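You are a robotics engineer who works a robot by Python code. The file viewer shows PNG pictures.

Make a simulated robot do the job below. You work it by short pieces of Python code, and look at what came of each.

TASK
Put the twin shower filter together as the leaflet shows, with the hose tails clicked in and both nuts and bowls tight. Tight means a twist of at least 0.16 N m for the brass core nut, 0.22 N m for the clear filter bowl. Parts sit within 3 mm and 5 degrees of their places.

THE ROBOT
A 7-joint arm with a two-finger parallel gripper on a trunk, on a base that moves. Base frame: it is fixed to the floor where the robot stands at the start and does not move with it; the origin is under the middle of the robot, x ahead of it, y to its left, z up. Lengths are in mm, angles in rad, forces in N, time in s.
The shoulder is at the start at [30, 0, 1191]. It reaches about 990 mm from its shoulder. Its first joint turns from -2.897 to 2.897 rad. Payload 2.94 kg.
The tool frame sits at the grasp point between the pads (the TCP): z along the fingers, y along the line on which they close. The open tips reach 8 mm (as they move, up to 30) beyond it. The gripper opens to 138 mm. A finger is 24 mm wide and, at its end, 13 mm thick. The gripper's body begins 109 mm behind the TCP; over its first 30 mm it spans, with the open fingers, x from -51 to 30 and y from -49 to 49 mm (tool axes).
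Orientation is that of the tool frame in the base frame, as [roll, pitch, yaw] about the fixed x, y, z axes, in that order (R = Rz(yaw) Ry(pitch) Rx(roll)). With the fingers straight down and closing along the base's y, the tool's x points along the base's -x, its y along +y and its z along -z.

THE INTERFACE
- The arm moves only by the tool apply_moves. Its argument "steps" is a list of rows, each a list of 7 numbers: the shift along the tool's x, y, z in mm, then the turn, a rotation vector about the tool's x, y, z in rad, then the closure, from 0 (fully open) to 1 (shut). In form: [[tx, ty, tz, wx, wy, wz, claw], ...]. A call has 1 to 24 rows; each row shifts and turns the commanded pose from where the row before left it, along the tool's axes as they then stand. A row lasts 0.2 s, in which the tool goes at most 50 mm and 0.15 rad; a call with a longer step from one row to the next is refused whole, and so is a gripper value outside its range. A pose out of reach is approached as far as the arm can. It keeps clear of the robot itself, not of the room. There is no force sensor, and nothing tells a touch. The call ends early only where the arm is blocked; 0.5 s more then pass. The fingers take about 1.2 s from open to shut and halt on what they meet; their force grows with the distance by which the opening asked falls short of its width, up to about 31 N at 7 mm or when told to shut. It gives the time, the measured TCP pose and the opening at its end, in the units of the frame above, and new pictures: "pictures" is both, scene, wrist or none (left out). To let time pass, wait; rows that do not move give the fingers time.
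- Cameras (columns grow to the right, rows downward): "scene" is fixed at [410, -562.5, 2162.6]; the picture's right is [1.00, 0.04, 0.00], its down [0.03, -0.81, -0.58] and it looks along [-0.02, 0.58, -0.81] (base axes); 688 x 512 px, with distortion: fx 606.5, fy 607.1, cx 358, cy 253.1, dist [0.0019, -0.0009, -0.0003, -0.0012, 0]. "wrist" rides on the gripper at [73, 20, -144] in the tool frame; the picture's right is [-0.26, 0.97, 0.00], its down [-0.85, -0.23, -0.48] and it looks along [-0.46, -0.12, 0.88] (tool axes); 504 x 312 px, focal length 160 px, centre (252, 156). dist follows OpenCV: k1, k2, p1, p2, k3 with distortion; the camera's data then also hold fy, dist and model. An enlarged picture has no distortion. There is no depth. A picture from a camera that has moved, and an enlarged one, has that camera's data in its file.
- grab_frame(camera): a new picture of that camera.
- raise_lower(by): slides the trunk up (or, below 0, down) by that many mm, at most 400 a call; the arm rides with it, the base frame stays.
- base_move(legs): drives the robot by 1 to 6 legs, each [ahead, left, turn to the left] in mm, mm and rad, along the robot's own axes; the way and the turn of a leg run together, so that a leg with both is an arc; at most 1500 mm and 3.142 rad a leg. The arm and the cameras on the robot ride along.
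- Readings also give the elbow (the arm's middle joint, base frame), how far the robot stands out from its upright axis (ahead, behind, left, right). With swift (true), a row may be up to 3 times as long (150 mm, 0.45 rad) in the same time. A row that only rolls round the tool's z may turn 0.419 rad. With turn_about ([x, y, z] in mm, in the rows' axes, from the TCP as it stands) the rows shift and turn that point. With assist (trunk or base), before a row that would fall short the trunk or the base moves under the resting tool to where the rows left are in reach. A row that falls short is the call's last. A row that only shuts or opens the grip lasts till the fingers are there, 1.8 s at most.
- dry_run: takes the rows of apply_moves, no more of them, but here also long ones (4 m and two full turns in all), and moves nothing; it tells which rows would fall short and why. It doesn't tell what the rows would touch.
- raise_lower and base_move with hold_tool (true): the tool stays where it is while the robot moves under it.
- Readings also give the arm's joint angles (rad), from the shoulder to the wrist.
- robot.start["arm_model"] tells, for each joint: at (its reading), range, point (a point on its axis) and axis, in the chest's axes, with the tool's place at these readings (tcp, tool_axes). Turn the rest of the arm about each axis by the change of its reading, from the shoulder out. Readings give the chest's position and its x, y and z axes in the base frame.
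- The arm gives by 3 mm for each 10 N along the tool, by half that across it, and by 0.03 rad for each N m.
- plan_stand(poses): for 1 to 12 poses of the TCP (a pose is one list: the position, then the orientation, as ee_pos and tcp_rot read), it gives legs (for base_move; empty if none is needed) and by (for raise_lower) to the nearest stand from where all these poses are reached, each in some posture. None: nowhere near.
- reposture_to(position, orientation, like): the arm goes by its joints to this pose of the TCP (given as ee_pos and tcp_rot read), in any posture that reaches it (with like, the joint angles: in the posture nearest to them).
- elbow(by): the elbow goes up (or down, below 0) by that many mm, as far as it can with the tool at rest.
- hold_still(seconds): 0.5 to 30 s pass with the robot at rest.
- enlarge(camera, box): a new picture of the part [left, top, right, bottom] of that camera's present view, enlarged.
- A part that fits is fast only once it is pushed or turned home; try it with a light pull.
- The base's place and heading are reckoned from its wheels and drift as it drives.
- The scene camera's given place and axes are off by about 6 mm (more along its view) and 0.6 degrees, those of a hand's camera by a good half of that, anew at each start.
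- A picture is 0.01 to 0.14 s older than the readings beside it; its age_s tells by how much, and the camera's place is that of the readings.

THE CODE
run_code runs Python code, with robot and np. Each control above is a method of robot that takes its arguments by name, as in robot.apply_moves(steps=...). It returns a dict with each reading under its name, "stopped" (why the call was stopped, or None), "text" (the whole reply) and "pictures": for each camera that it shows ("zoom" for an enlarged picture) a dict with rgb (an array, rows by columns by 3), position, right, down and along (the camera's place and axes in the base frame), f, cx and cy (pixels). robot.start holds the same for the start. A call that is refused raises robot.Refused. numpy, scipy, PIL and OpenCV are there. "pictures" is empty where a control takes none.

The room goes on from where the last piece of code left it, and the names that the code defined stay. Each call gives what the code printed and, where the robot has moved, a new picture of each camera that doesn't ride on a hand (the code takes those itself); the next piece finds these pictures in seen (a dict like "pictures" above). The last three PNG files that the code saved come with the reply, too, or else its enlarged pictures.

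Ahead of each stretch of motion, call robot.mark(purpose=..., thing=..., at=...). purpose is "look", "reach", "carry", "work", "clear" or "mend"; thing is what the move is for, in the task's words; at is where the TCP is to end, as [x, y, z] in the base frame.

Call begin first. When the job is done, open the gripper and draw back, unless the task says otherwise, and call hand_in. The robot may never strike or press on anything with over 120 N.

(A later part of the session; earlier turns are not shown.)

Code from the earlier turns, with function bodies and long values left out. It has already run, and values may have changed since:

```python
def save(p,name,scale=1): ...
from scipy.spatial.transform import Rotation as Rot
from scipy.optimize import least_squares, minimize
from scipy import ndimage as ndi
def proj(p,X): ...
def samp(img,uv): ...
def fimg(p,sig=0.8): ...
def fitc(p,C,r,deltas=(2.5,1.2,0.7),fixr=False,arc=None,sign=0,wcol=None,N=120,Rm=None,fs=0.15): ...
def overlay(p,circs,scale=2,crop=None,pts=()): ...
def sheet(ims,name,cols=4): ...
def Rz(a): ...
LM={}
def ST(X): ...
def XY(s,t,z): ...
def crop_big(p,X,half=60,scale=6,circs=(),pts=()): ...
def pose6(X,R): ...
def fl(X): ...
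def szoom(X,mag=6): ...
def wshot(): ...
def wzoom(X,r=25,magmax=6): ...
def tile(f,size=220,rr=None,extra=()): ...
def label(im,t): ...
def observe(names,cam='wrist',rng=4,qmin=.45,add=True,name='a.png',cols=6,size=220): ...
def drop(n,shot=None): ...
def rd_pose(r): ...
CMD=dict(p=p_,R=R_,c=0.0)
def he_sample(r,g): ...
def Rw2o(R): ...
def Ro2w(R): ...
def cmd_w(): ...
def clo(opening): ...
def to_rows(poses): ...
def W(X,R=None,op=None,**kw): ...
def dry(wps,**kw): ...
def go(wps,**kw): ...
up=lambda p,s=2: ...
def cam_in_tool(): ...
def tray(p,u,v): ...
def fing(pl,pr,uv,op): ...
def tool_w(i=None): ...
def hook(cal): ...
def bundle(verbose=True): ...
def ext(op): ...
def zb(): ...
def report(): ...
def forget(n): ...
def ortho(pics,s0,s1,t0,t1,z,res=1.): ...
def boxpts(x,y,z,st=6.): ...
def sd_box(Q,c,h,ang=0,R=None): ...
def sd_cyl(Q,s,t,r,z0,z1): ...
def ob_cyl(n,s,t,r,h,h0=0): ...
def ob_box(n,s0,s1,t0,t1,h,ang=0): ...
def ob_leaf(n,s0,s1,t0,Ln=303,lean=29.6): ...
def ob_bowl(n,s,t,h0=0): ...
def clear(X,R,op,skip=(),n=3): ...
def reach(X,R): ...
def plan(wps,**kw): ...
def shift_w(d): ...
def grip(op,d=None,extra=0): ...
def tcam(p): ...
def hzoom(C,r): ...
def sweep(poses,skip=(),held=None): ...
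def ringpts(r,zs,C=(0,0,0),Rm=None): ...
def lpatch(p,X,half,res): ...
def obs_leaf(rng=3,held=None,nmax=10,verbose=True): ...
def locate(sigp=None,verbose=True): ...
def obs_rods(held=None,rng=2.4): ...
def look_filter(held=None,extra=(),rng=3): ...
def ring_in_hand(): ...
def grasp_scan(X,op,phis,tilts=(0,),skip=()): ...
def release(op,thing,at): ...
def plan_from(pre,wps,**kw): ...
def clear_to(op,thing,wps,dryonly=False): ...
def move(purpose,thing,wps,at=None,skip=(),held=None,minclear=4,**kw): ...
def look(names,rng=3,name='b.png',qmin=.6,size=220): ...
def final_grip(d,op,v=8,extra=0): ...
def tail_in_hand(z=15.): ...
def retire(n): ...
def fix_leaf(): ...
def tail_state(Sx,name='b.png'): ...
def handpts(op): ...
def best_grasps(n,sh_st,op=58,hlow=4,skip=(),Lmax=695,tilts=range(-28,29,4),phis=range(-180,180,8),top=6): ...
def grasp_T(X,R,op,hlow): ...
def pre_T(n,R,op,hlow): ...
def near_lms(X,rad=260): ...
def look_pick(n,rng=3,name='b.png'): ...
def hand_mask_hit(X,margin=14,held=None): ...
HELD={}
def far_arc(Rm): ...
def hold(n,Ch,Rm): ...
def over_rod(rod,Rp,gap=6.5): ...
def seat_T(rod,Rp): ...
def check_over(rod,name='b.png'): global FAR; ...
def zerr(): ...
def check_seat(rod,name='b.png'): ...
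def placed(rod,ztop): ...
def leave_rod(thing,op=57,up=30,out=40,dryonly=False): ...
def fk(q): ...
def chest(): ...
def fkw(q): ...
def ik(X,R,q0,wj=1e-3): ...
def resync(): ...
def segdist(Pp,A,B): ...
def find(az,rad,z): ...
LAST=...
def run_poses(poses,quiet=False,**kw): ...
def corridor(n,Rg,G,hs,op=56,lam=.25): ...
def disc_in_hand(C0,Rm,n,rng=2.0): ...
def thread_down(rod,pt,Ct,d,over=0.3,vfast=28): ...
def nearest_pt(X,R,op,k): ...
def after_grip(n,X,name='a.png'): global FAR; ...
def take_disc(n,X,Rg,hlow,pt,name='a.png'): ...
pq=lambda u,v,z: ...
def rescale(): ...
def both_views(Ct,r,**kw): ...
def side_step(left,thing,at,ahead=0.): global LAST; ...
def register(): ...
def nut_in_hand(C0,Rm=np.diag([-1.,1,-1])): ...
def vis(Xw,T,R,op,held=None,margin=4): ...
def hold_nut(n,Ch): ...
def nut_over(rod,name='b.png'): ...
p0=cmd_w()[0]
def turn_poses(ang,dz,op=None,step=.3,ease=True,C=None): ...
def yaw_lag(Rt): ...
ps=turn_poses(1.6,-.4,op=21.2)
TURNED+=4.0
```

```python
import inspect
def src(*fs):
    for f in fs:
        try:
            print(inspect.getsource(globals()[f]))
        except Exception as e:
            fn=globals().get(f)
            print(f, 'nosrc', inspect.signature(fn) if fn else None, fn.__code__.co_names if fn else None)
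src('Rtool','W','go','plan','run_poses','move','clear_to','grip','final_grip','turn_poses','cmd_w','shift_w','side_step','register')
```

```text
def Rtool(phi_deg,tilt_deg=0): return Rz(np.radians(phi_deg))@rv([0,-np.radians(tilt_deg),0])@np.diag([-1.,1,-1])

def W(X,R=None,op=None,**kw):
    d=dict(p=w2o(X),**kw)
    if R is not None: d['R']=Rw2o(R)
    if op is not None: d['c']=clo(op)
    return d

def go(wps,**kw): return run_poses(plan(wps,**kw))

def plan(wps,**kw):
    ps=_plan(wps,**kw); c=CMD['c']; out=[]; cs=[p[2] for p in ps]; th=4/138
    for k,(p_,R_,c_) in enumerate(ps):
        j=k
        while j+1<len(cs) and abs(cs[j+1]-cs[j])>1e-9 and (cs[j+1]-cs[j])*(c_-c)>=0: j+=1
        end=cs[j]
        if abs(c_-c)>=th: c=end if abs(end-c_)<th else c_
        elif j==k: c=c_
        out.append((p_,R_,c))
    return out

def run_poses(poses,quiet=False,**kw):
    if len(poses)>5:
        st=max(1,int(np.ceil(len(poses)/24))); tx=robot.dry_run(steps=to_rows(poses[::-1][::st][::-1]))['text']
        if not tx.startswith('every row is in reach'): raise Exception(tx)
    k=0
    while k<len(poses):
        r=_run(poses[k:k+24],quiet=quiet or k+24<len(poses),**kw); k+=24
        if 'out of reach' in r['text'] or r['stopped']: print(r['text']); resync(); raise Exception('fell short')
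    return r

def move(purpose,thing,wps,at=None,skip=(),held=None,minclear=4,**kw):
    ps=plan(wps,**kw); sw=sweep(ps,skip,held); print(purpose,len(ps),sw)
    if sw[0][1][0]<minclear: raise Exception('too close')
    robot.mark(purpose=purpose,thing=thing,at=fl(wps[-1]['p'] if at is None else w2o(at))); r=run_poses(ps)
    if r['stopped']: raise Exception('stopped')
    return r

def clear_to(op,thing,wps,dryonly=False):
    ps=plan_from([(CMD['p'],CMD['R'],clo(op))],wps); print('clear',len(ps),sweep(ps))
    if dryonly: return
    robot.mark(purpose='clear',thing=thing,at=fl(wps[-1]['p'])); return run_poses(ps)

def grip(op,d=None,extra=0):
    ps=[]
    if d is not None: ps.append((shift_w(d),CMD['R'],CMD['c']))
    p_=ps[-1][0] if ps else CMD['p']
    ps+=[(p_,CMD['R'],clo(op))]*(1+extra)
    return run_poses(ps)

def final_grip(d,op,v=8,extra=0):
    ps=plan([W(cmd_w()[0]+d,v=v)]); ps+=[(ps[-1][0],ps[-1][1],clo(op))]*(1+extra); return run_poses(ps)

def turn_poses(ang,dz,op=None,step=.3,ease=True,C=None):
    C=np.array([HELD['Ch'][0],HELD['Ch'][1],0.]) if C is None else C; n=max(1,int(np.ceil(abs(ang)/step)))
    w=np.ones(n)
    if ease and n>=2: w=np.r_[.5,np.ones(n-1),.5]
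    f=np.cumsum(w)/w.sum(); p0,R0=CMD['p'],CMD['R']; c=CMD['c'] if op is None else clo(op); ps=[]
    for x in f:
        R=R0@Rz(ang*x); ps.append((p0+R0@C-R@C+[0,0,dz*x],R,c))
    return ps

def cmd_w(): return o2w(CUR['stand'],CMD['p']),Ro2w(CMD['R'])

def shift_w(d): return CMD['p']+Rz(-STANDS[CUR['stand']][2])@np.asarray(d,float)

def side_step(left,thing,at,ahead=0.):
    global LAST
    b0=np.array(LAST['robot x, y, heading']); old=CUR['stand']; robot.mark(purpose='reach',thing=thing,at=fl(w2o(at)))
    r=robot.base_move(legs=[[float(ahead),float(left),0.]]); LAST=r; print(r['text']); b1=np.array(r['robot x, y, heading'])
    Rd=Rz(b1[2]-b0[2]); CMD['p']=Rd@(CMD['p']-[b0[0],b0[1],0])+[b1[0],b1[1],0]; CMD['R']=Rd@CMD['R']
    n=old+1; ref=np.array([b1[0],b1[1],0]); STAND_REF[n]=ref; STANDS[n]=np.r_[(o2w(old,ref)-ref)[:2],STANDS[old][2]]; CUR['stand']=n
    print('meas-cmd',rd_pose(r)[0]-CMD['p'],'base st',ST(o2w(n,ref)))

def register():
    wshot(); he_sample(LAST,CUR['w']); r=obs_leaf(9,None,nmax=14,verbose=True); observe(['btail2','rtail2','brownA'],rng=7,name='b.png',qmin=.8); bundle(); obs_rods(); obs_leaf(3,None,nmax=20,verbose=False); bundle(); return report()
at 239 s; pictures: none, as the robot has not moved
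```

```python
def yawlag():
    p,R=rd_pose(LAST); e=Rot.from_matrix(R@CMD['R'].T).as_rotvec(); return e[2]*1e3,(p-CMD['p'])
print('lag now',yawlag())
def wind_back(ang,op,dz=0.,C=None):
    ps=[(CMD['p'],CMD['R'],clo(op))]+turn_poses(-ang,dz,op=op,step=.39,C=C)
    return run_poses(ps)
robot.mark(purpose='work',thing='brass core nut',at=fl(CMD['p']+[0,0,2]))
r=wind_back(5.6,36,dz=1.9)
print('lag',yawlag(), LAST['joint angles'])
pt,Rt=look_filter(held=None,extra=['btail2','rtail2'])
Ct=LM['rodR'].copy(); Ct[2]=942.9
X,fs_,fw=both_views(Ct,4.7,sign=1,deltas=(1.5,.8,.5))
print('nut in tool frame',Rt.T@(X-pt))
q=wzoom(Ct,22); p=szoom(Ct,6)
sheet([overlay(q,[fw],1.5),crop_big(p,Ct-[0,0,12],58,4,[(Ct,12.7),(Ct,4.7)])],'b.png',2)
```

```text
lag now (np.float64(9.310324268146541), array([0.15, 0.98, 2.1 ]))
t 243.4 rows 17 st [ 82.48 685.58 964.  ] meas-cmd [-1.15  0.1  -0.9 ] [0.64 2.99 0.5 ] open 35.6 j [0.133, 0.684, 0.038, 1.641, -0.03, 0.82, -2.407] trunk 42.0
lag (np.float64(0.4990964923932504), array([-0.74,  0.88, -0.9 ])) [0.133, 0.684, 0.038, 1.641, -0.03, 0.82, -2.407]
[('rodL', np.float64(2.83), 0.32), ('rodR', np.float64(2.98), 0.92)]
leaf 13 of 13
  btail2 d [0.75 0.98] r 4.03 q 1.00 
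locate n=15 d [-1.02  0.17 -0.28 -1.15  0.19 -0.32] sd [0.18 0.16 0.18] res med 0.07 [('lf8', 0.42)]
vision tcp [ 82.47 686.56 962.67] vision-cmd [-0.02  0.98 -1.33] [-0.16  3.55  2.26] tips over bench 133.25
scene [ 80.94 685.22 942.9 ] 3.69 0.27 wrist [ 82.11 686.43 942.9 ] 4.48 0.61 tri [ 80.91 686.04 941.5 ] [0.6 0.6]
nut in tool frame [-1.44 -0.64 21.17]
at 243 s; pictures: scene, b.png
```

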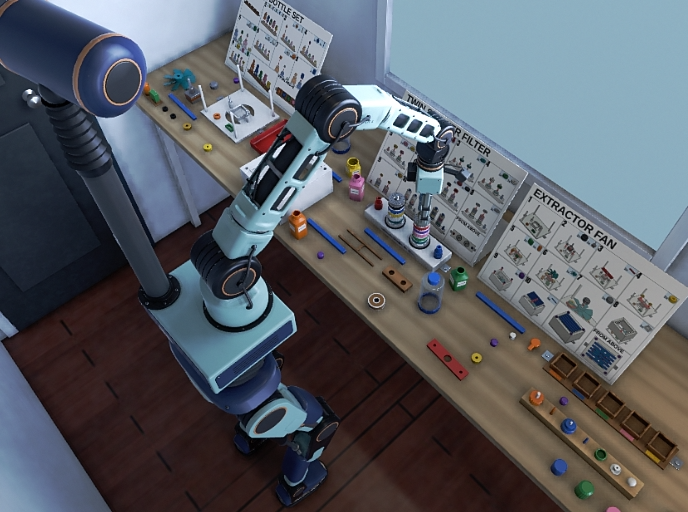

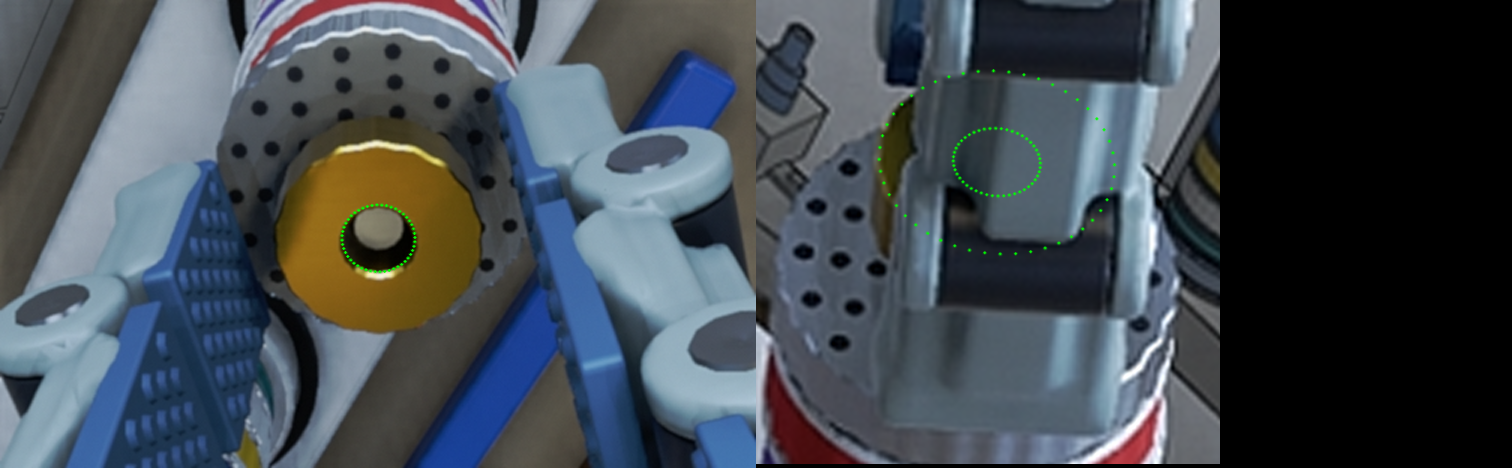

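```python
def nut_world(zguess,rod='rodR',show=None):
    pt,Rt=look_filter(held=None if LAST['opening']>30 else HELD['pts'],extra=['btail2','rtail2'])
    Ct=LM[rod].copy(); Ct[2]=zguess; C0=Rt.T@(Ct-pt)
    f1,f2,q=nut_in_hand(C0)
    if show: 
        p=szoom(Ct,6); sheet([overlay(q,[f1,f2],1.5),crop_big(p,Ct-[0,0,12],58,4,[(Ct,12.7),(Ct,4.7)])],show,2)
    return pt,Rt,f1,f2
pt,Rt,f1,f2=nut_world(942.9)
d=np.r_[((pt+Rt@f2['C'])-(pt+Rt@HELD['Ch']))[:2],0]; print(ST(d))
d2=np.r_[(LM['rodR']-(pt+Rt@HELD['Ch']))[:2],0]; print(ST(d2))
d=(d+d2)/2+[0,0,1.3]
robot.mark(purpose='work',thing='brass core nut',at=fl(CMD['p']+[0,0,-0.5]))
ps=[(shift_w(d),CMD['R'],clo(29)),(shift_w(d),CMD['R'],clo(21.2))]
run_poses(ps); print('lag',yawlag())
pt,Rt,f1,f2=nut_world(942.9,show='b.png')
```

```text
[('rodL', np.float64(2.89), 0.37), ('rodR', np.float64(2.99), 0.9)]
leaf 13 of 13
  btail2 d [0.75 0.98] r 4.02 q 1.00 
locate n=15 d [-1.03  0.18 -0.28 -1.15  0.18 -0.33] sd [0.18 0.16 0.18] res med 0.07 [('lf8', 0.42)]
vision tcp [ 82.47 686.56 962.67] vision-cmd [-0.02  0.98 -1.33] [-0.16  3.54  2.25] tips over bench 133.25
  nut in hand [-0.3  -0.12 19.77] r 4.48 q 0.62 [-0.59 -0.09 19.77] r 12.74 q 0.94
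[-0.49 -0.69  0.  ]
[-0.89 -0.75  0.  ]
t 244.6 rows 2 st [ 81.79 684.85 965.3 ] meas-cmd [-1.46  0.83 -2.9 ] [0.63 1.99 0.5 ] open 26.1 j [0.129, 0.681, 0.038, 1.644, -0.03, 0.817, -2.405] trunk 42.0
lag (np.float64(0.49939302751561165), array([-0.44,  1.62, -2.9 ]))
[('rodR', np.float64(2.97), 1.0)]
leaf 12 of 13
  btail2 d [1.53 0.85] r 4.02 q 1.00 
locate n=14 d [-1.48  0.41 -0.11  0.45  0.3   0.79] sd [0.19 0.17 0.18] res med 0.06 [('lf8', 0.44)]
vision tcp [ 81.87 685.91 963.13] vision-cmd [ 0.08  1.05 -2.16] [-1.11  3.04  1.35] tips over bench 133.69
  nut in hand [ 0.55 -0.28 20.23] r 4.52 q 0.62 [ 0.28 -0.31 20.23] r 12.79 q 0.79
at 245 s; pictures: scene, b.png
```

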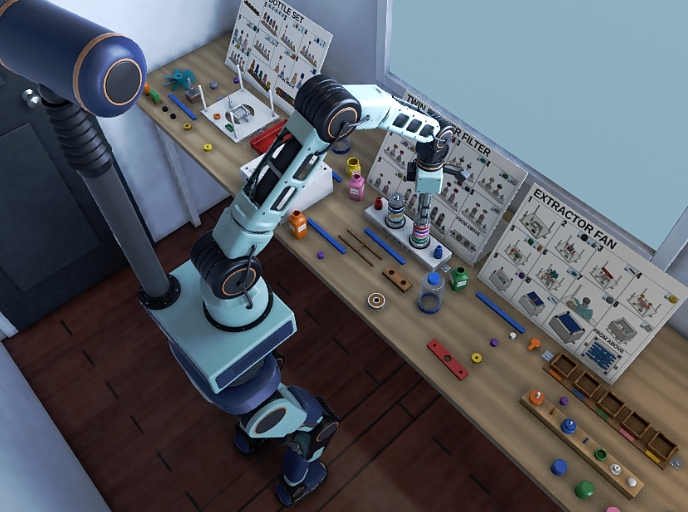

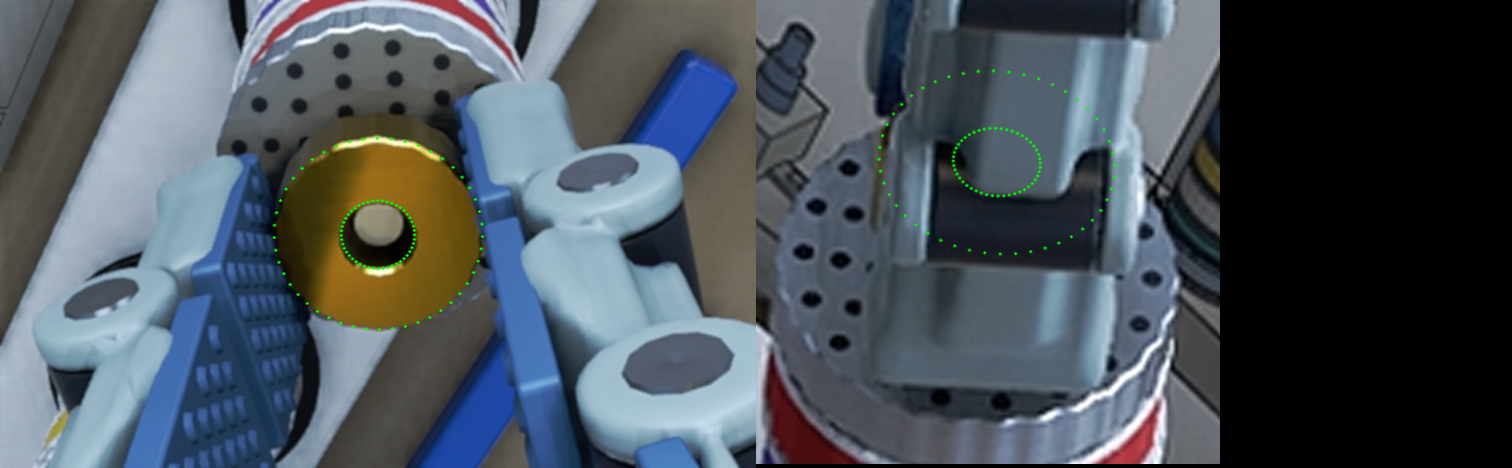

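```python
hold_nut('nutA',[0.3,-0.3,20.2])
run_poses(turn_poses(5.6,-3.2,step=.35)); TURNED+=5.6; print('lag',yawlag(),LAST["joints allow a turn about the tool's z of"])
pt,Rt,f1,f2=nut_world(941.1,show='b.png'); print('nut top if no slide',pt[2]-20.2)
```

```text
t 248.8 rows 17 st [ 82.06 684.94 962.1 ] meas-cmd [-2.29  1.02 -1.8 ] [3.78 4.24 2.31] open 26.1 j [-0.607, 1.045, -1.122, 1.642, 1.028, 1.154, 2.48] trunk 42.0
lag (np.float64(2.31187612996135), array([-0.9 ,  2.35, -1.8 ])) [0.524, -6.283]
[('rodL', np.float64(3.01), 0.8)]
leaf 13 of 13
  btail2 d [1.09 0.13] r 3.99 q 1.00 
  rtail2 d [ 0.09 -0.11] r 3.94 q 0.94 
locate n=16 d [-0.95  0.61 -0.83 -0.51 -0.49  0.06] sd [0.2  0.16 0.13] res med 0.04 [('lf8', 0.55)]
vision tcp [ 82.02 686.15 962.26] vision-cmd [-0.04  1.21  0.16] [-2.04  4.83  1.02] tips over bench 132.82
  nut in hand [ 0.07 -0.27 21.16] r 4.41 q 0.92 [-0.38 -0.54 21.16] r 12.62 q 0.89
nut top if no slide 942.0578757629235
at 249 s; pictures: scene, b.png
```

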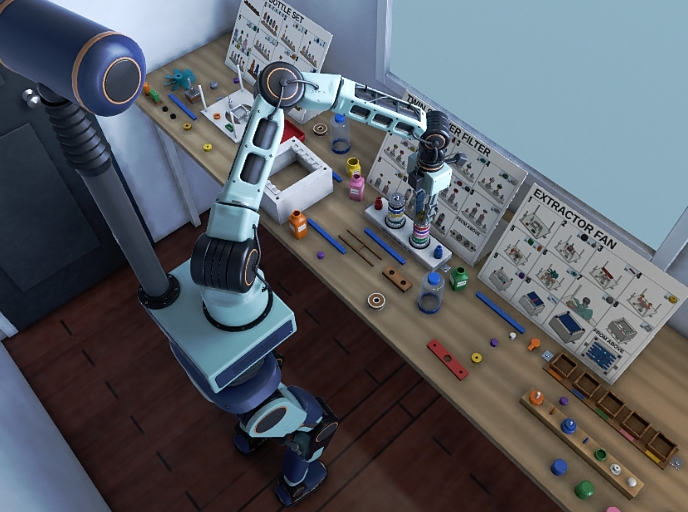

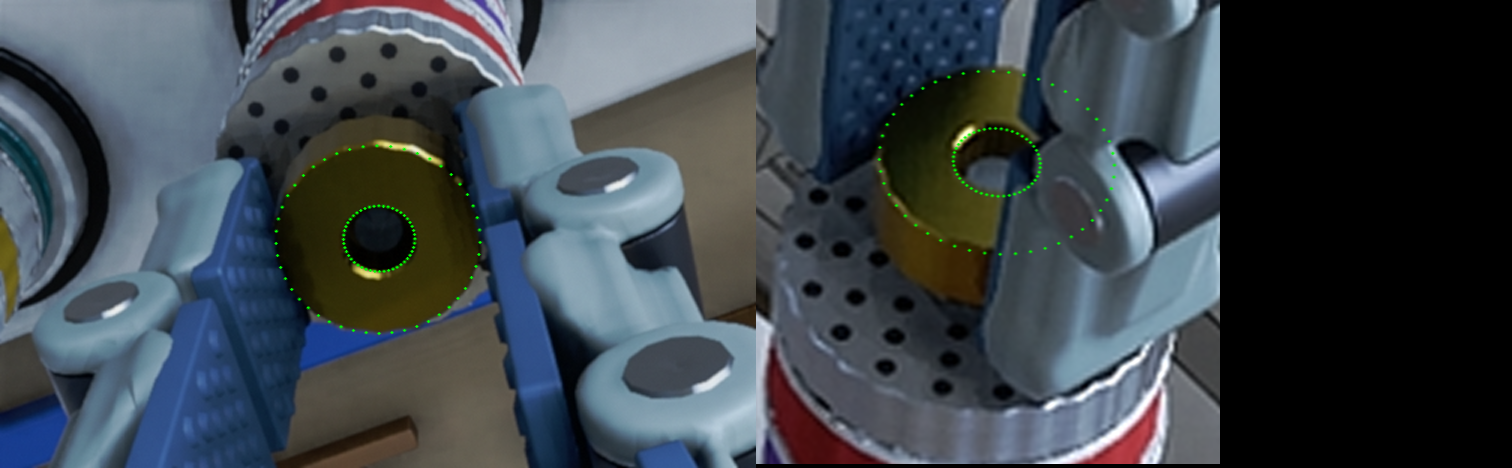

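```python
Ct=LM['rodR'].copy(); Ct[2]=941.6
X,fs_,fw=both_views(Ct,4.5,sign=1,deltas=(1.5,.8,.5))
X2,fs2,fw2=both_views(Ct,12.65,deltas=(1,.6),fs=.25)
print(Rt.T@(X-pt),Rt.T@(X2-pt))
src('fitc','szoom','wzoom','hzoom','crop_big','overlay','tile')
sheet([tile(fs_,400),tile(fs2,400),tile(fw,400)],'b.png',3)
```

```text
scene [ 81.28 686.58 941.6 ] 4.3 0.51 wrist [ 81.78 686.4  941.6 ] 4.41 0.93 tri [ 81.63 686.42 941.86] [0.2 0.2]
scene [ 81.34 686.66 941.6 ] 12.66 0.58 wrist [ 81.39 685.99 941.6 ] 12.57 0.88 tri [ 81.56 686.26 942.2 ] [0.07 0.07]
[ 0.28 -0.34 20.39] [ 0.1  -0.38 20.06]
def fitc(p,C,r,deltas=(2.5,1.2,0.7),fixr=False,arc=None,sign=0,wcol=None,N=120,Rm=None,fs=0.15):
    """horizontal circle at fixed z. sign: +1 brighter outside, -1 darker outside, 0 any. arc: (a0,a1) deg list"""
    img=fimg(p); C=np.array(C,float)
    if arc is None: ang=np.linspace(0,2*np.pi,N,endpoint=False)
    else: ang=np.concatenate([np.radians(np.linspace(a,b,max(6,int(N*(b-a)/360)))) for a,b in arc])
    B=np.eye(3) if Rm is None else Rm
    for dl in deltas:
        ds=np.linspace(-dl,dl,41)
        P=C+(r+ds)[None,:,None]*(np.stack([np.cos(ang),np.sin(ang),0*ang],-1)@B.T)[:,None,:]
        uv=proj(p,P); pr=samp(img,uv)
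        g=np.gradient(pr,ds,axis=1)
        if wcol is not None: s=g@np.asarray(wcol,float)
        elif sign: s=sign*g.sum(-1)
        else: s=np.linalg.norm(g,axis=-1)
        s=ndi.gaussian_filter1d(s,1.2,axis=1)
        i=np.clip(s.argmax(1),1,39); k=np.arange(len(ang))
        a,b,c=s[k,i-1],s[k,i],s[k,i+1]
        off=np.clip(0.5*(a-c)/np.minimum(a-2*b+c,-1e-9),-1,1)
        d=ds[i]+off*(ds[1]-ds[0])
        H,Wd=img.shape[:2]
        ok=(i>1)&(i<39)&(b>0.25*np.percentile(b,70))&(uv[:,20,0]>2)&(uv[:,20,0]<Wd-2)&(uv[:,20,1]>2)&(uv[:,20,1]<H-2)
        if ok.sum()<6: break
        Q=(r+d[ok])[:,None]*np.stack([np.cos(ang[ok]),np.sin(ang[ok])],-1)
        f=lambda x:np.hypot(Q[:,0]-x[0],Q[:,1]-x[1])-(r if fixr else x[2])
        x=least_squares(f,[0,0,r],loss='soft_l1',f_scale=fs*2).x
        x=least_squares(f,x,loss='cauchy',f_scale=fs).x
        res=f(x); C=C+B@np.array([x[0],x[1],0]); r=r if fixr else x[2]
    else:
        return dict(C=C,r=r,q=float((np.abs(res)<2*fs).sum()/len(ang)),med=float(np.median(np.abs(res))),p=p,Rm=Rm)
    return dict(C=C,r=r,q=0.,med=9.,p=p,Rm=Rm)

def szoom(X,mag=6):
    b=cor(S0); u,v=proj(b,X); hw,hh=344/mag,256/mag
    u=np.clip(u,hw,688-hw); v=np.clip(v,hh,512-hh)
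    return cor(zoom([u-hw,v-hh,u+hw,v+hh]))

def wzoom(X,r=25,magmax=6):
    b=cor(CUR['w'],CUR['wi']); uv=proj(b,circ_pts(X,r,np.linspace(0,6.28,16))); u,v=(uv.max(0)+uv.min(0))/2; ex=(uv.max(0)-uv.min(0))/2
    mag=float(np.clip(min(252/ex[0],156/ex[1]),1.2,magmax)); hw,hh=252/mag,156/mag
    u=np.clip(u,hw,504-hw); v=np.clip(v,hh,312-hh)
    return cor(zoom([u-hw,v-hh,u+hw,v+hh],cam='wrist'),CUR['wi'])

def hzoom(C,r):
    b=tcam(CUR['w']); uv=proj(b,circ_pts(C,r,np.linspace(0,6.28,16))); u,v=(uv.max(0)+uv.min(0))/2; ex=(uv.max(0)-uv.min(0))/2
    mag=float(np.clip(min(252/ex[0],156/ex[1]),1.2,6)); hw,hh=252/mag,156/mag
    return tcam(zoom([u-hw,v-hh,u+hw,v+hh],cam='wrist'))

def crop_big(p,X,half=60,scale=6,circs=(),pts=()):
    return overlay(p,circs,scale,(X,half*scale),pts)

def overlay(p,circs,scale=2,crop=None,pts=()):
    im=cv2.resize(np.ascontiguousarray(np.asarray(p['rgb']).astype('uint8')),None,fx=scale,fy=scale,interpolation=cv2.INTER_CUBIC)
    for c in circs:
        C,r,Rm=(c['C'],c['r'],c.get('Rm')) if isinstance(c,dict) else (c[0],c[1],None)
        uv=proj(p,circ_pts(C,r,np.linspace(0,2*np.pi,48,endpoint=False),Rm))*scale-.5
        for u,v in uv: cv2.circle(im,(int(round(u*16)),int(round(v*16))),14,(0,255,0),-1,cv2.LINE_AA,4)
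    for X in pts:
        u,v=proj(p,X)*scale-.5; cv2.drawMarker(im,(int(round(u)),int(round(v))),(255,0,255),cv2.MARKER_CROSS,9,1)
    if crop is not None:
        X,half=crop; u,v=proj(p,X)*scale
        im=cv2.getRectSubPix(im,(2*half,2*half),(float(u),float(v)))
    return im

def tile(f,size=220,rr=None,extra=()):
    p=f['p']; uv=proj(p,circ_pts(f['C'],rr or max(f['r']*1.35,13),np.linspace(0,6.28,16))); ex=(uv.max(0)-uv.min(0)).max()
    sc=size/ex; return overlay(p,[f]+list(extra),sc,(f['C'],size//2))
at 249 s; pictures: b.png
```

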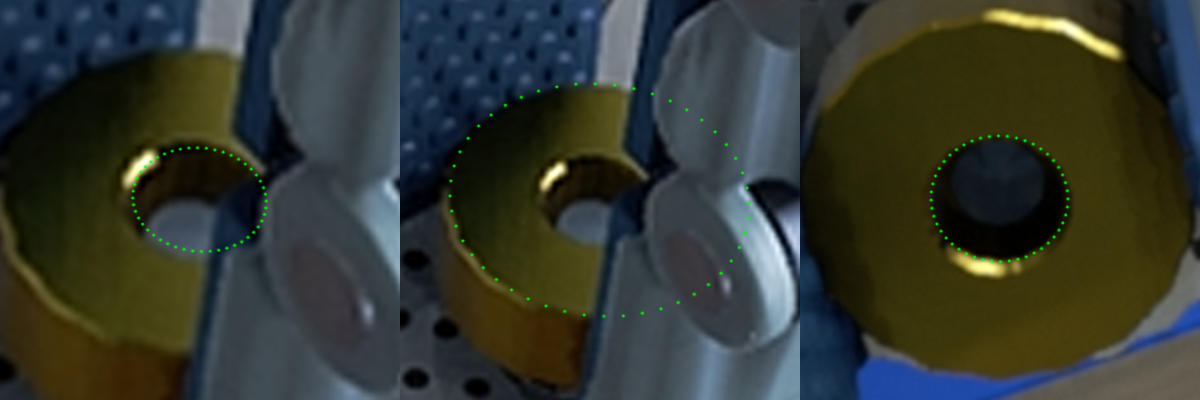

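```python
def rim_profile(p,C,r,Rm=None,N=360,dl=1.0):
    img=fimg(p); ang=np.linspace(0,2*np.pi,N,endpoint=False); B=np.eye(3) if Rm is None else Rm
    ds=np.linspace(-dl,dl,61)
    P=C+(r+ds)[None,:,None]*(np.stack([np.cos(ang),np.sin(ang),0*ang],-1)@B.T)[:,None,:]
    pr=samp(img,proj(p,P)); s=np.linalg.norm(np.gradient(pr,ds,axis=1),axis=-1); s=ndi.gaussian_filter1d(s,2,axis=1)
    i=np.clip(s.argmax(1),1,59); return ang,ds[i],s.max(1)
def facet(p,C,r,Rm=None,Ns=(12,14,16,18,20,24)):
    ang,d,w=rim_profile(p,C,r,Rm); ok=(np.abs(d-np.median(d))<.45)&(w>np.percentile(w,20)); out={}
    for N in Ns:
        A=np.stack([np.ones_like(ang),np.cos(ang),np.sin(ang),np.cos(2*ang),np.sin(2*ang),np.cos(N*ang),np.sin(N*ang)],1)
        x=least_squares(lambda x:(A@x-d)[ok],np.zeros(7),loss='soft_l1',f_scale=.06).x
        out[N]=(round(float(np.hypot(x[5],x[6])),3),round(float(np.degrees(np.arctan2(x[6],x[5]))/N%(360/N)),1))
    return out
# world-frame phases
C0=LM['rodR'].copy(); C0[2]=942.5
fa=fitc(q,C0,12.65,deltas=(1.2,.6),fs=.25); print('before',ST(fa['C']),fa['r'],fa['q'],facet(q,fa['C'],fa['r']))
print('now',facet(fw2['p'],fw2['C'],fw2['r']))
print('now hand',facet(f2['p'],f2['C'],f2['r']))
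sheet([tile(fa,600),tile(fw2,600)],'b.png',2)
```

```text
before [ 81.75 686.11 942.5 ] 12.787479970987393 0.9333333333333333 {12: (0.038, 25.2), 14: (0.049, 8.5), 16: (0.027, 9.6), 18: (0.102, 3.3), 20: (0.049, 17.7), 24: (0.021, 5.9)}
now {12: (0.032, 27.5), 14: (0.02, 9.8), 16: (0.056, 21.5), 18: (0.103, 2.8), 20: (0.025, 5.9), 24: (0.009, 3.9)}
now hand {12: (0.043, 9.6), 14: (0.019, 22.9), 16: (0.062, 16.9), 18: (0.098, 14.2), 20: (0.042, 12.1), 24: (0.016, 14.0)}
at 249 s; pictures: b.png
```

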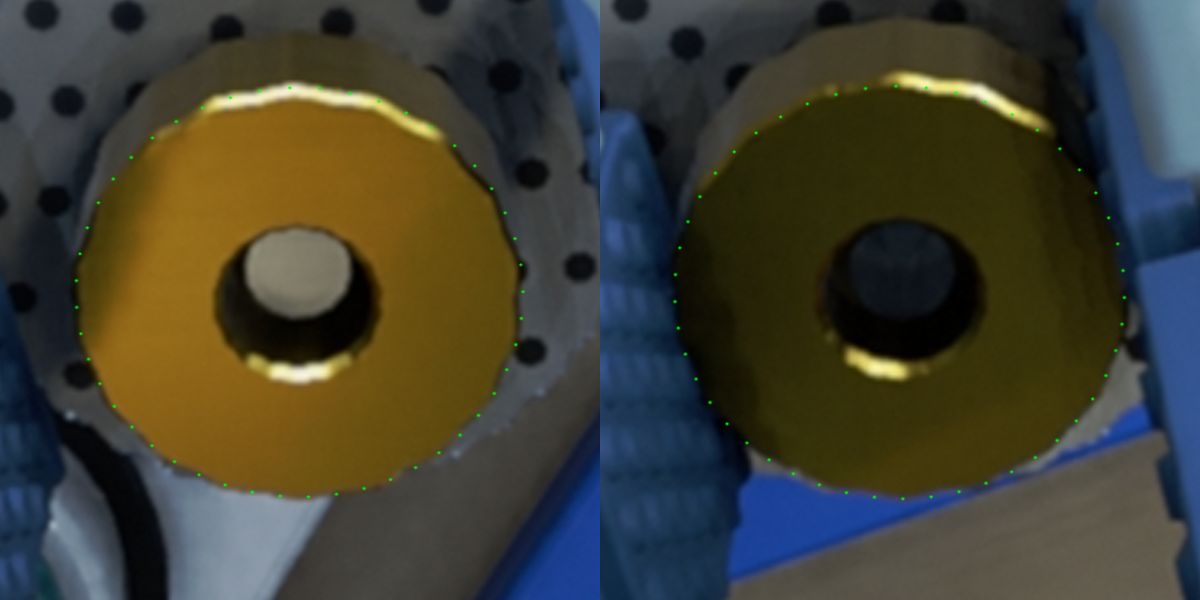

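```python
def nut_z(p,rod,z0):
    S=LM[rod].copy(); best=None
    fs=fitc(p,S,2.98,deltas=(.9,.5,.35),fixr=True,fs=.1)
    C=S.copy(); C[2]=z0; fo=fitc(p,C,12.7,deltas=(1.2,.6),fs=.25); fh=fitc(p,C,4.5,sign=1,deltas=(1.,.6,.4))
    out=[]
    for f in (fo,fh):
        d=f['C']-p['position']; ds=fs['C'][:2]-p['position'][:2]; k=(ds@d[:2])/(d[:2]@d[:2]); out.append((p['position']+k*d)[2])
    print('  stud',ST(fs['C']),'q %.2f'%fs['q'],'nut top by rim %.2f by hole %.2f'%tuple(out),'q',round(fo['q'],2),round(fh['q'],2)); return out,[fs,fo,fh]
o1,fa=nut_z(q,'rodR',942.7); q2=wzoom(Ct,22); o2,fb=nut_z(q2,'rodR',941.8)
sheet([tile(fa[2],500,rr=8,extra=[fa[0]]),tile(fb[2],500,rr=8,extra=[fb[0]])],'b.png',2)
```

```text
stud [ 81.53 686.11 938.1 ] q 0.82 nut top by rim 942.06 by hole 941.44 q 0.93 0.69
  stud [ 81.56 686.15 938.1 ] q 0.75 nut top by rim 942.06 by hole 940.81 q 0.86 0.91
at 249 s; pictures: b.png
```

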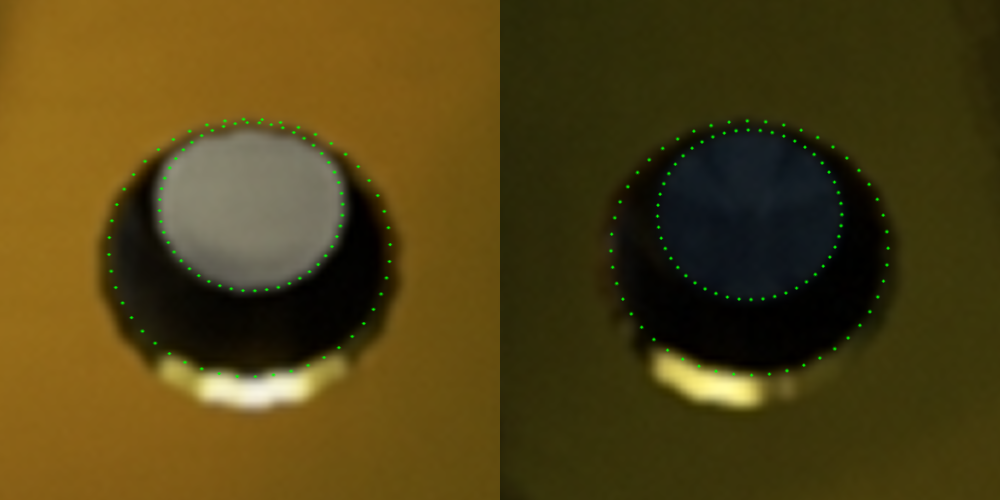

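```python
XL=LM['rodL'].copy(); XL[2]=928
p=szoom(XL,6); a=crop_big(p,XL,70,5,[(np.r_[XL[:2],924],21.5),(np.r_[XL[:2],938.2],3)])
qL=wzoom(XL,30); b=overlay(qL,[(np.r_[XL[:2],924],21.5),(np.r_[XL[:2],938.2],3)],2)
XR=LM['rodR'].copy(); XR[2]=930
p=szoom(XR,6); c=crop_big(p,XR,70,5,[(np.r_[XR[:2],924],21.5),(np.r_[XR[:2],942],12.7),(np.r_[XR[:2],932],12.7)])
sheet([a,c],'a.png',2); save(b,'b.png') if 'save' in globals() else None
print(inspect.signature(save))
```

```text
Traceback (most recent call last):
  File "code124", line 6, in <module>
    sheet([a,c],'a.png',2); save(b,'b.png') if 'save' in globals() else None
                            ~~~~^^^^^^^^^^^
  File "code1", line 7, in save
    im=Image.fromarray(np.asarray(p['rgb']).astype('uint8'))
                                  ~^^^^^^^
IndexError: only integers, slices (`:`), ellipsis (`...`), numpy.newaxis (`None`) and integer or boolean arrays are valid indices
at 249 s; pictures: a.png
```

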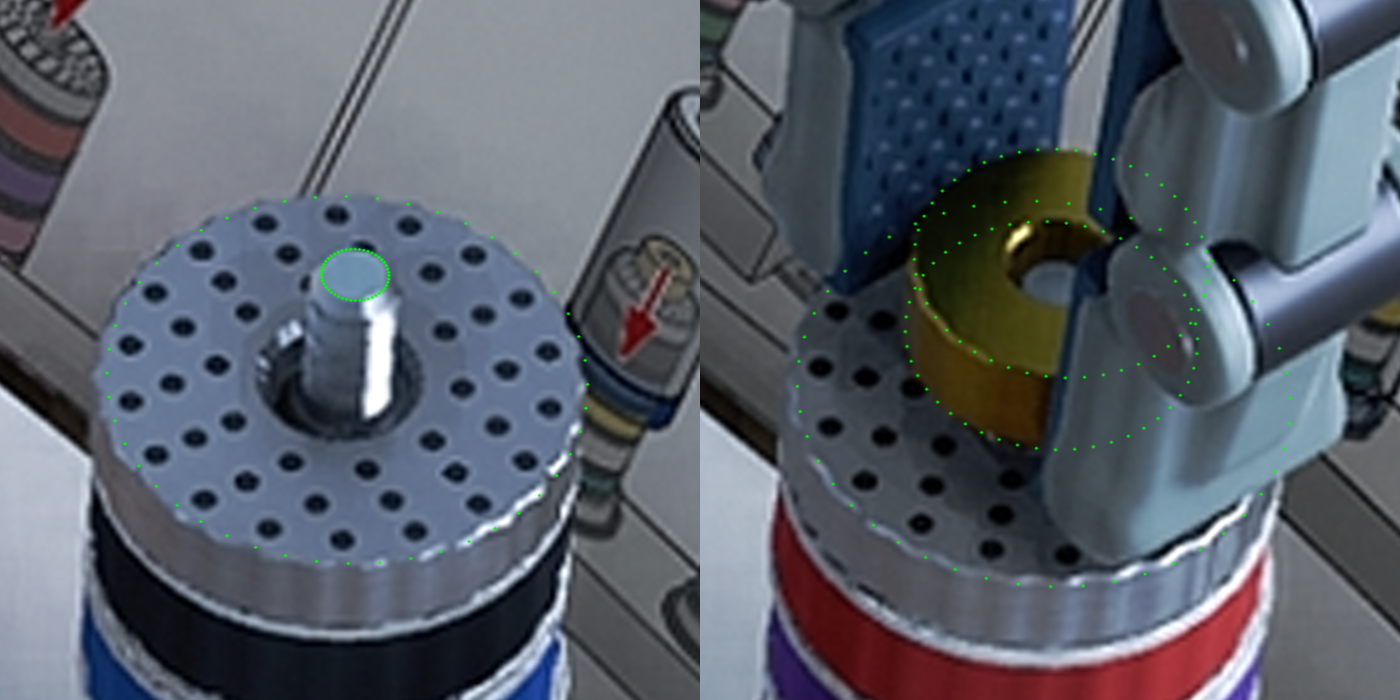

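```python
def nut_state(rod='rodR',z0=941.8,show='b.png'):
    pt,Rt=look_filter(held=None if LAST['opening']>30 else HELD['pts'],extra=['btail2','rtail2'])
    C=LM[rod].copy(); C[2]=z0; qq=wzoom(C,22); o,f=nut_z(qq,rod,z0)
    ph=facet(qq,f[1]['C'],f[1]['r'],Ns=(18,))[18]; yaw=np.degrees(np.arctan2(Rt[1,0],Rt[0,0]))
    print('  facet world',ph,'in hand %.1f'%((ph[1]-yaw)%20),'tcp z %.2f'%pt[2])
    p=szoom(C,6)
    sheet([tile(f[1],450,extra=[f[0],f[2]]),crop_big(p,C-[0,0,10],45,5,[(np.r_[C[:2],o[0]],12.7)])],show,2)
    return pt,Rt,o,qq
pt,Rt,o,qA=nut_state(show='a.png')
run_poses(turn_poses(0.5,-1.3,step=.25)); TURNED+=.5; print('lag',yawlag(),LAST["joints allow a turn about the tool's z of"])
pt,Rt,o,qB=nut_state()
```

```text
[('rodL', np.float64(3.02), 0.43)]
leaf 13 of 13
  btail2 d [1.09 0.13] r 3.99 q 1.00 
  rtail2 d [ 0.1  -0.08] r 3.94 q 0.93 
locate n=15 d [-0.97  0.6  -0.8  -0.51 -0.56  0.05] sd [0.21 0.22 0.16] res med 0.05 [('lf8', 0.55)]
vision tcp [ 82.02 686.13 962.28] vision-cmd [-0.04  1.19  0.18] [-1.98  4.79  1.01] tips over bench 132.84
  stud [ 81.54 686.14 938.1 ] q 0.73 nut top by rim 942.08 by hole 940.84 q 0.87 0.89
  facet world (0.102, 2.8) in hand 5.6 tcp z 962.28
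t 249.8 rows 3 st [ 81.87 684.86 960.8 ] meas-cmd [-2.45  1.04 -0.7 ] [ 3.71 -0.38  6.32] open 26.1 j [-0.641, 1.103, -1.197, 1.646, 1.1, 1.204, 2.944] trunk 42.0
lag (np.float64(6.316467691330182), array([-1.  ,  2.47, -0.7 ])) [0.0, -6.283]
[('rodR', np.float64(3.07), 1.0)]
leaf 13 of 14
  btail2 d [0.65 1.45] r 4.02 q 1.00 
  rtail2 d [-1.35 -2.98] r 3.70 q 0.42 REJ
locate n=15 d [-1.45 -0.34 -0.66 -0.99  0.04  1.1 ] sd [0.18 0.17 0.16] res med 0.05 [('lf8', 0.48)]
vision tcp [ 81.86 685.84 961.98] vision-cmd [-0.01  0.98  1.18] [1.67 1.87 5.24] tips over bench 132.54
  stud [ 81.51 686.06 938.1 ] q 0.99 nut top by rim 941.64 by hole 940.50 q 0.83 0.75
  facet world (0.091, 14.6) in hand 5.8 tcp z 961.98
at 250 s; pictures: scene, a.png, b.png
```

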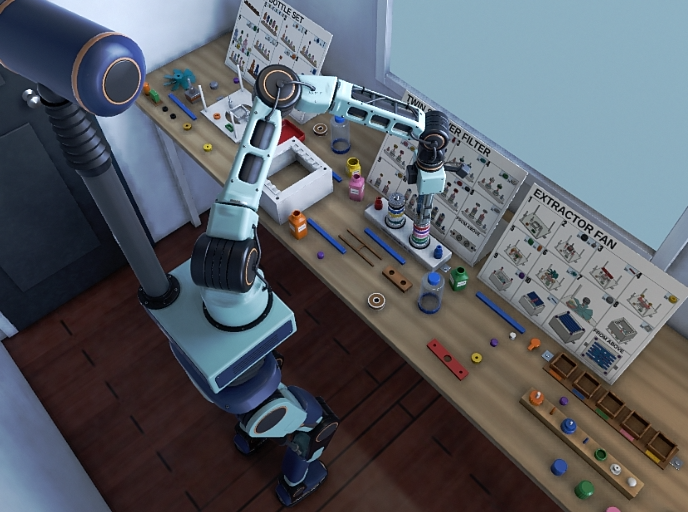

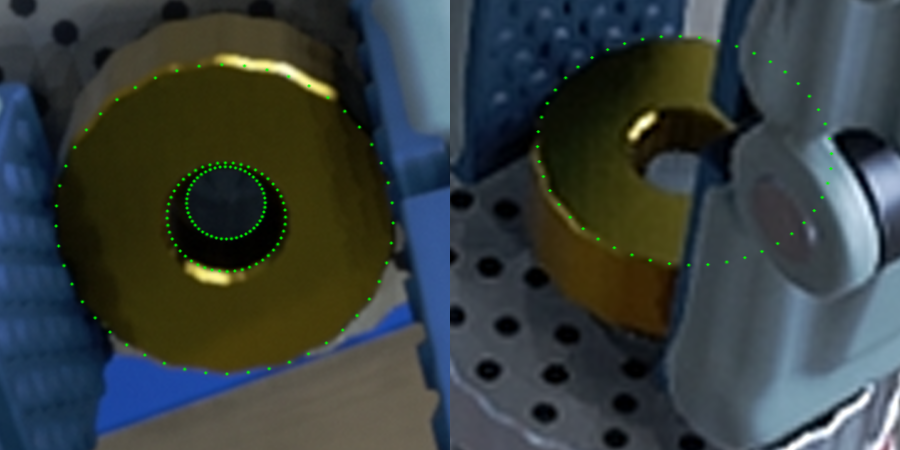

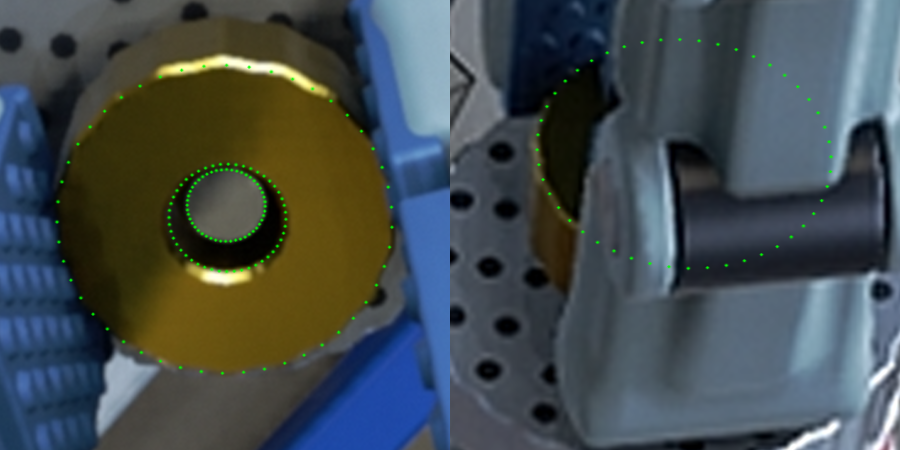

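```python
robot.mark(purpose='work',thing='brass core nut',at=fl(CMD['p']+[0,0,2.2]))
r=wind_back(6.1,35,dz=2.2)
print('lag',yawlag())
pt,Rt,o,qC=nut_state(z0=941.5)
print('rod in tool',Rt.T@(LM['rodR']-pt))
```

```text
t 254.1 rows 18 st [ 81.79 684.85 963.  ] meas-cmd [-2.31  0.41 -1.5 ] [-1.64 -2.97  1.5 ] open 35.1 j [0.131, 0.682, 0.042, 1.648, -0.04, 0.812, -2.396] trunk 42.0
lag (np.float64(1.4975954399630729), array([-1.34,  1.92, -1.5 ]))
[('rodL', np.float64(3.03), 0.35), ('rodR', np.float64(3.04), 1.0)]
leaf 7 of 13
  btail2 d [2.21 0.13] r 4.02 q 1.00 
locate n=9 d [-1.34  1.45  0.81  0.78  0.75  0.57] sd [0.23 0.19 0.19] res med 0.06 [('lf8', 0.4)]
vision tcp [ 81.85 685.58 962.12] vision-cmd [ 0.06  0.73 -0.88] [ 0.02 -2.97  2.38] tips over bench 132.70
  stud [ 81.48 686.1  938.1 ] q 0.98 nut top by rim 941.01 by hole 940.49 q 0.88 0.77
  facet world (0.115, 14.7) in hand 16.6 tcp z 962.12
rod in tool [ 0.09 -0.69 24.02]
at 254 s; pictures: scene, b.png
```

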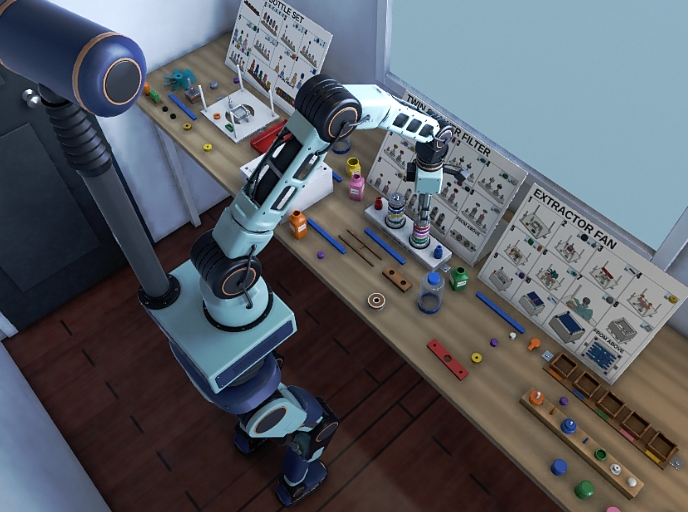

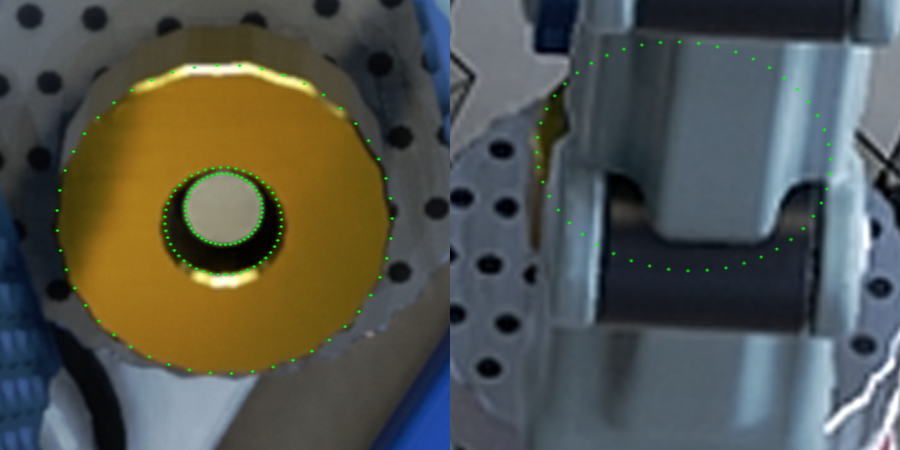

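```python
def regrip_turn(pt,Rt,rod,ang,pitch,press=1.5,op=21.2,step=.39,dzg=0.):
    d=np.r_[(LM[rod]-(pt+Rt@np.r_[HELD['Ch'][:2],20.]))[:2],dzg]
    p_=shift_w(d); robot.mark(purpose='work',thing=THING,at=fl(p_-[0,0,press+pitch*ang/6.283]))
    ps=[(p_,CMD['R'],clo(op))]; sv=CMD['p'].copy(); CMD['p']=p_
    tp=turn_poses(ang,-pitch*ang/6.283,op=op,step=step); CMD['p']=sv
    ps+=[(p-[0,0,press*min(1,(k+1)/2)],R,c) for k,(p,R,c) in enumerate(tp)]
    return run_poses(ps)
THING='brass core nut'
hold_nut('nutA',[0.25,-0.3,21.1])
regrip_turn(pt,Rt,'rodR',6.05,1.1,press=1.8); TURNED+=6.05; print('lag',yawlag(),LAST["joints allow a turn about the tool's z of"])
pt,Rt,o,qD=nut_state(z0=940.3)
```

```text
t 258.3 rows 18 st [ 81.51 685.05 960.14] meas-cmd [-2.52  0.15 -0.34] [-2.08  6.71  2.32] open 24.9 j [-0.637, 1.101, -1.189, 1.642, 1.091, 1.203, 2.904] trunk 42.0
lag (np.float64(2.3167434510160407), array([-1.68,  1.88, -0.34])) [0.175, -6.283]
[('rodR', np.float64(3.04), 1.0)]
leaf 12 of 14
  btail2 d [0.61 0.74] r 3.99 q 1.00 
locate n=14 d [-0.98  0.13  0.31 -0.27 -0.16  1.93] sd [0.18 0.17 0.16] res med 0.06 [('lf8', 0.49)]
vision tcp [ 81.13 685.03 960.21] vision-cmd [-0.38 -0.02  0.07] [-4.41  1.24  0.85] tips over bench 130.78
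  stud [ 81.53 686.09 938.1 ] q 0.99 nut top by rim 940.71 by hole 939.59 q 0.86 0.77
  facet world (0.098, 16.4) in hand 5.0 tcp z 960.21
at 258 s; pictures: scene, b.png
```

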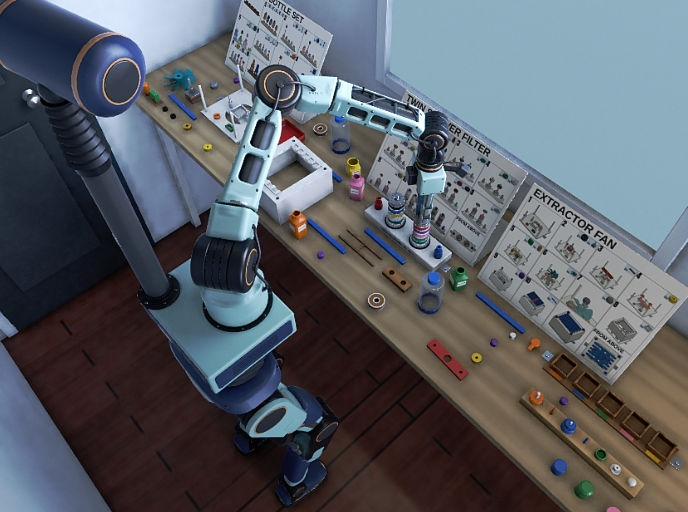

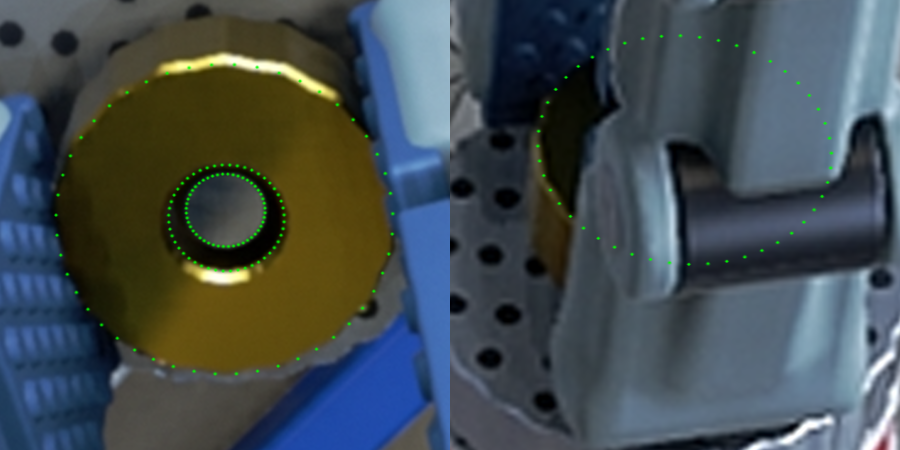

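```python
def full_stroke(rod,z0,ang=6.1,pitch=1.0,press=1.5,op=21.2,opn=34,up=None):
    robot.mark(purpose='work',thing=THING,at=fl(CMD['p']))
    wind_back(ang,opn,dz=press if up is None else up); print('lag',yawlag())
    pt,Rt,o,qq=nut_state(rod,z0=z0,show='a.png')
    regrip_turn(pt,Rt,rod,ang,pitch,press=press,op=op); print('lag',yawlag(),LAST["joints allow a turn about the tool's z of"])
    return nut_state(rod,z0=z0-pitch)
pt,Rt,o,qD=full_stroke('rodR',940.1,up=1.8); TURNED+=6.1
```

```text
t 262.6 rows 18 st [ 81.44 685.04 961.94] meas-cmd [-1.95  0.51 -2.14] [0.46 4.02 1.5 ] open 33.5 j [0.126, 0.688, 0.035, 1.648, -0.028, 0.806, -2.457] trunk 42.0
lag (np.float64(1.49879851133639), array([-1.02,  1.74, -2.14]))
[('rodR', np.float64(3.07), 1.0)]
leaf 14 of 14
  btail2 d [ 1.19 -0.12] r 4.02 q 1.00 
locate n=16 d [-0.92  1.02  0.74  0.25 -1.17  0.85] sd [0.17 0.15 0.16] res med 0.07 [('lf8', 0.47)]
vision tcp [ 80.83 686.01 959.77] vision-cmd [-0.61  0.98 -2.17] [-0.31  1.62  3.94] tips over bench 130.32
  stud [ 81.54 686.14 938.1 ] q 0.98 nut top by rim 939.98 by hole 939.65 q 0.92 0.72
  facet world (0.101, 16.0) in hand 14.9 tcp z 959.77
t 267.1 rows 18 st [ 82.26 684.81 959.47] meas-cmd [-2.5   0.44 -2.07] [ 4.15 -2.17 -1.68] open 26.0 j [-0.642, 1.105, -1.197, 1.653, 1.107, 1.199, 2.896] trunk 42.0
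lag (np.float64(-1.6799292600873252), array([-1.45,  2.08, -2.07])) [0.175, -6.283]
[('rodL', np.float64(3.0), 0.43), ('rodR', np.float64(3.07), 1.0)]
leaf 5 of 14
  btail2 d [1.03 2.06] r 4.01 q 1.00 
locate n=7 d [-2.03 -0.54 -0.2  -0.6   0.27 -0.1 ] sd [0.22 0.2  0.18] res med 0.06 [('lf8', 0.49)]
vision tcp [ 81.69 685.57 958.1 ] vision-cmd [-0.57  0.76 -1.37] [ 4.13  1.59 -1.21] tips over bench 128.66
  stud [ 81.54 686.13 938.1 ] q 0.99 nut top by rim 939.57 by hole 938.58 q 0.83 0.87
  facet world (0.107, 5.7) in hand 14.4 tcp z 958.10
at 267 s; pictures: scene, a.png, b.png
```

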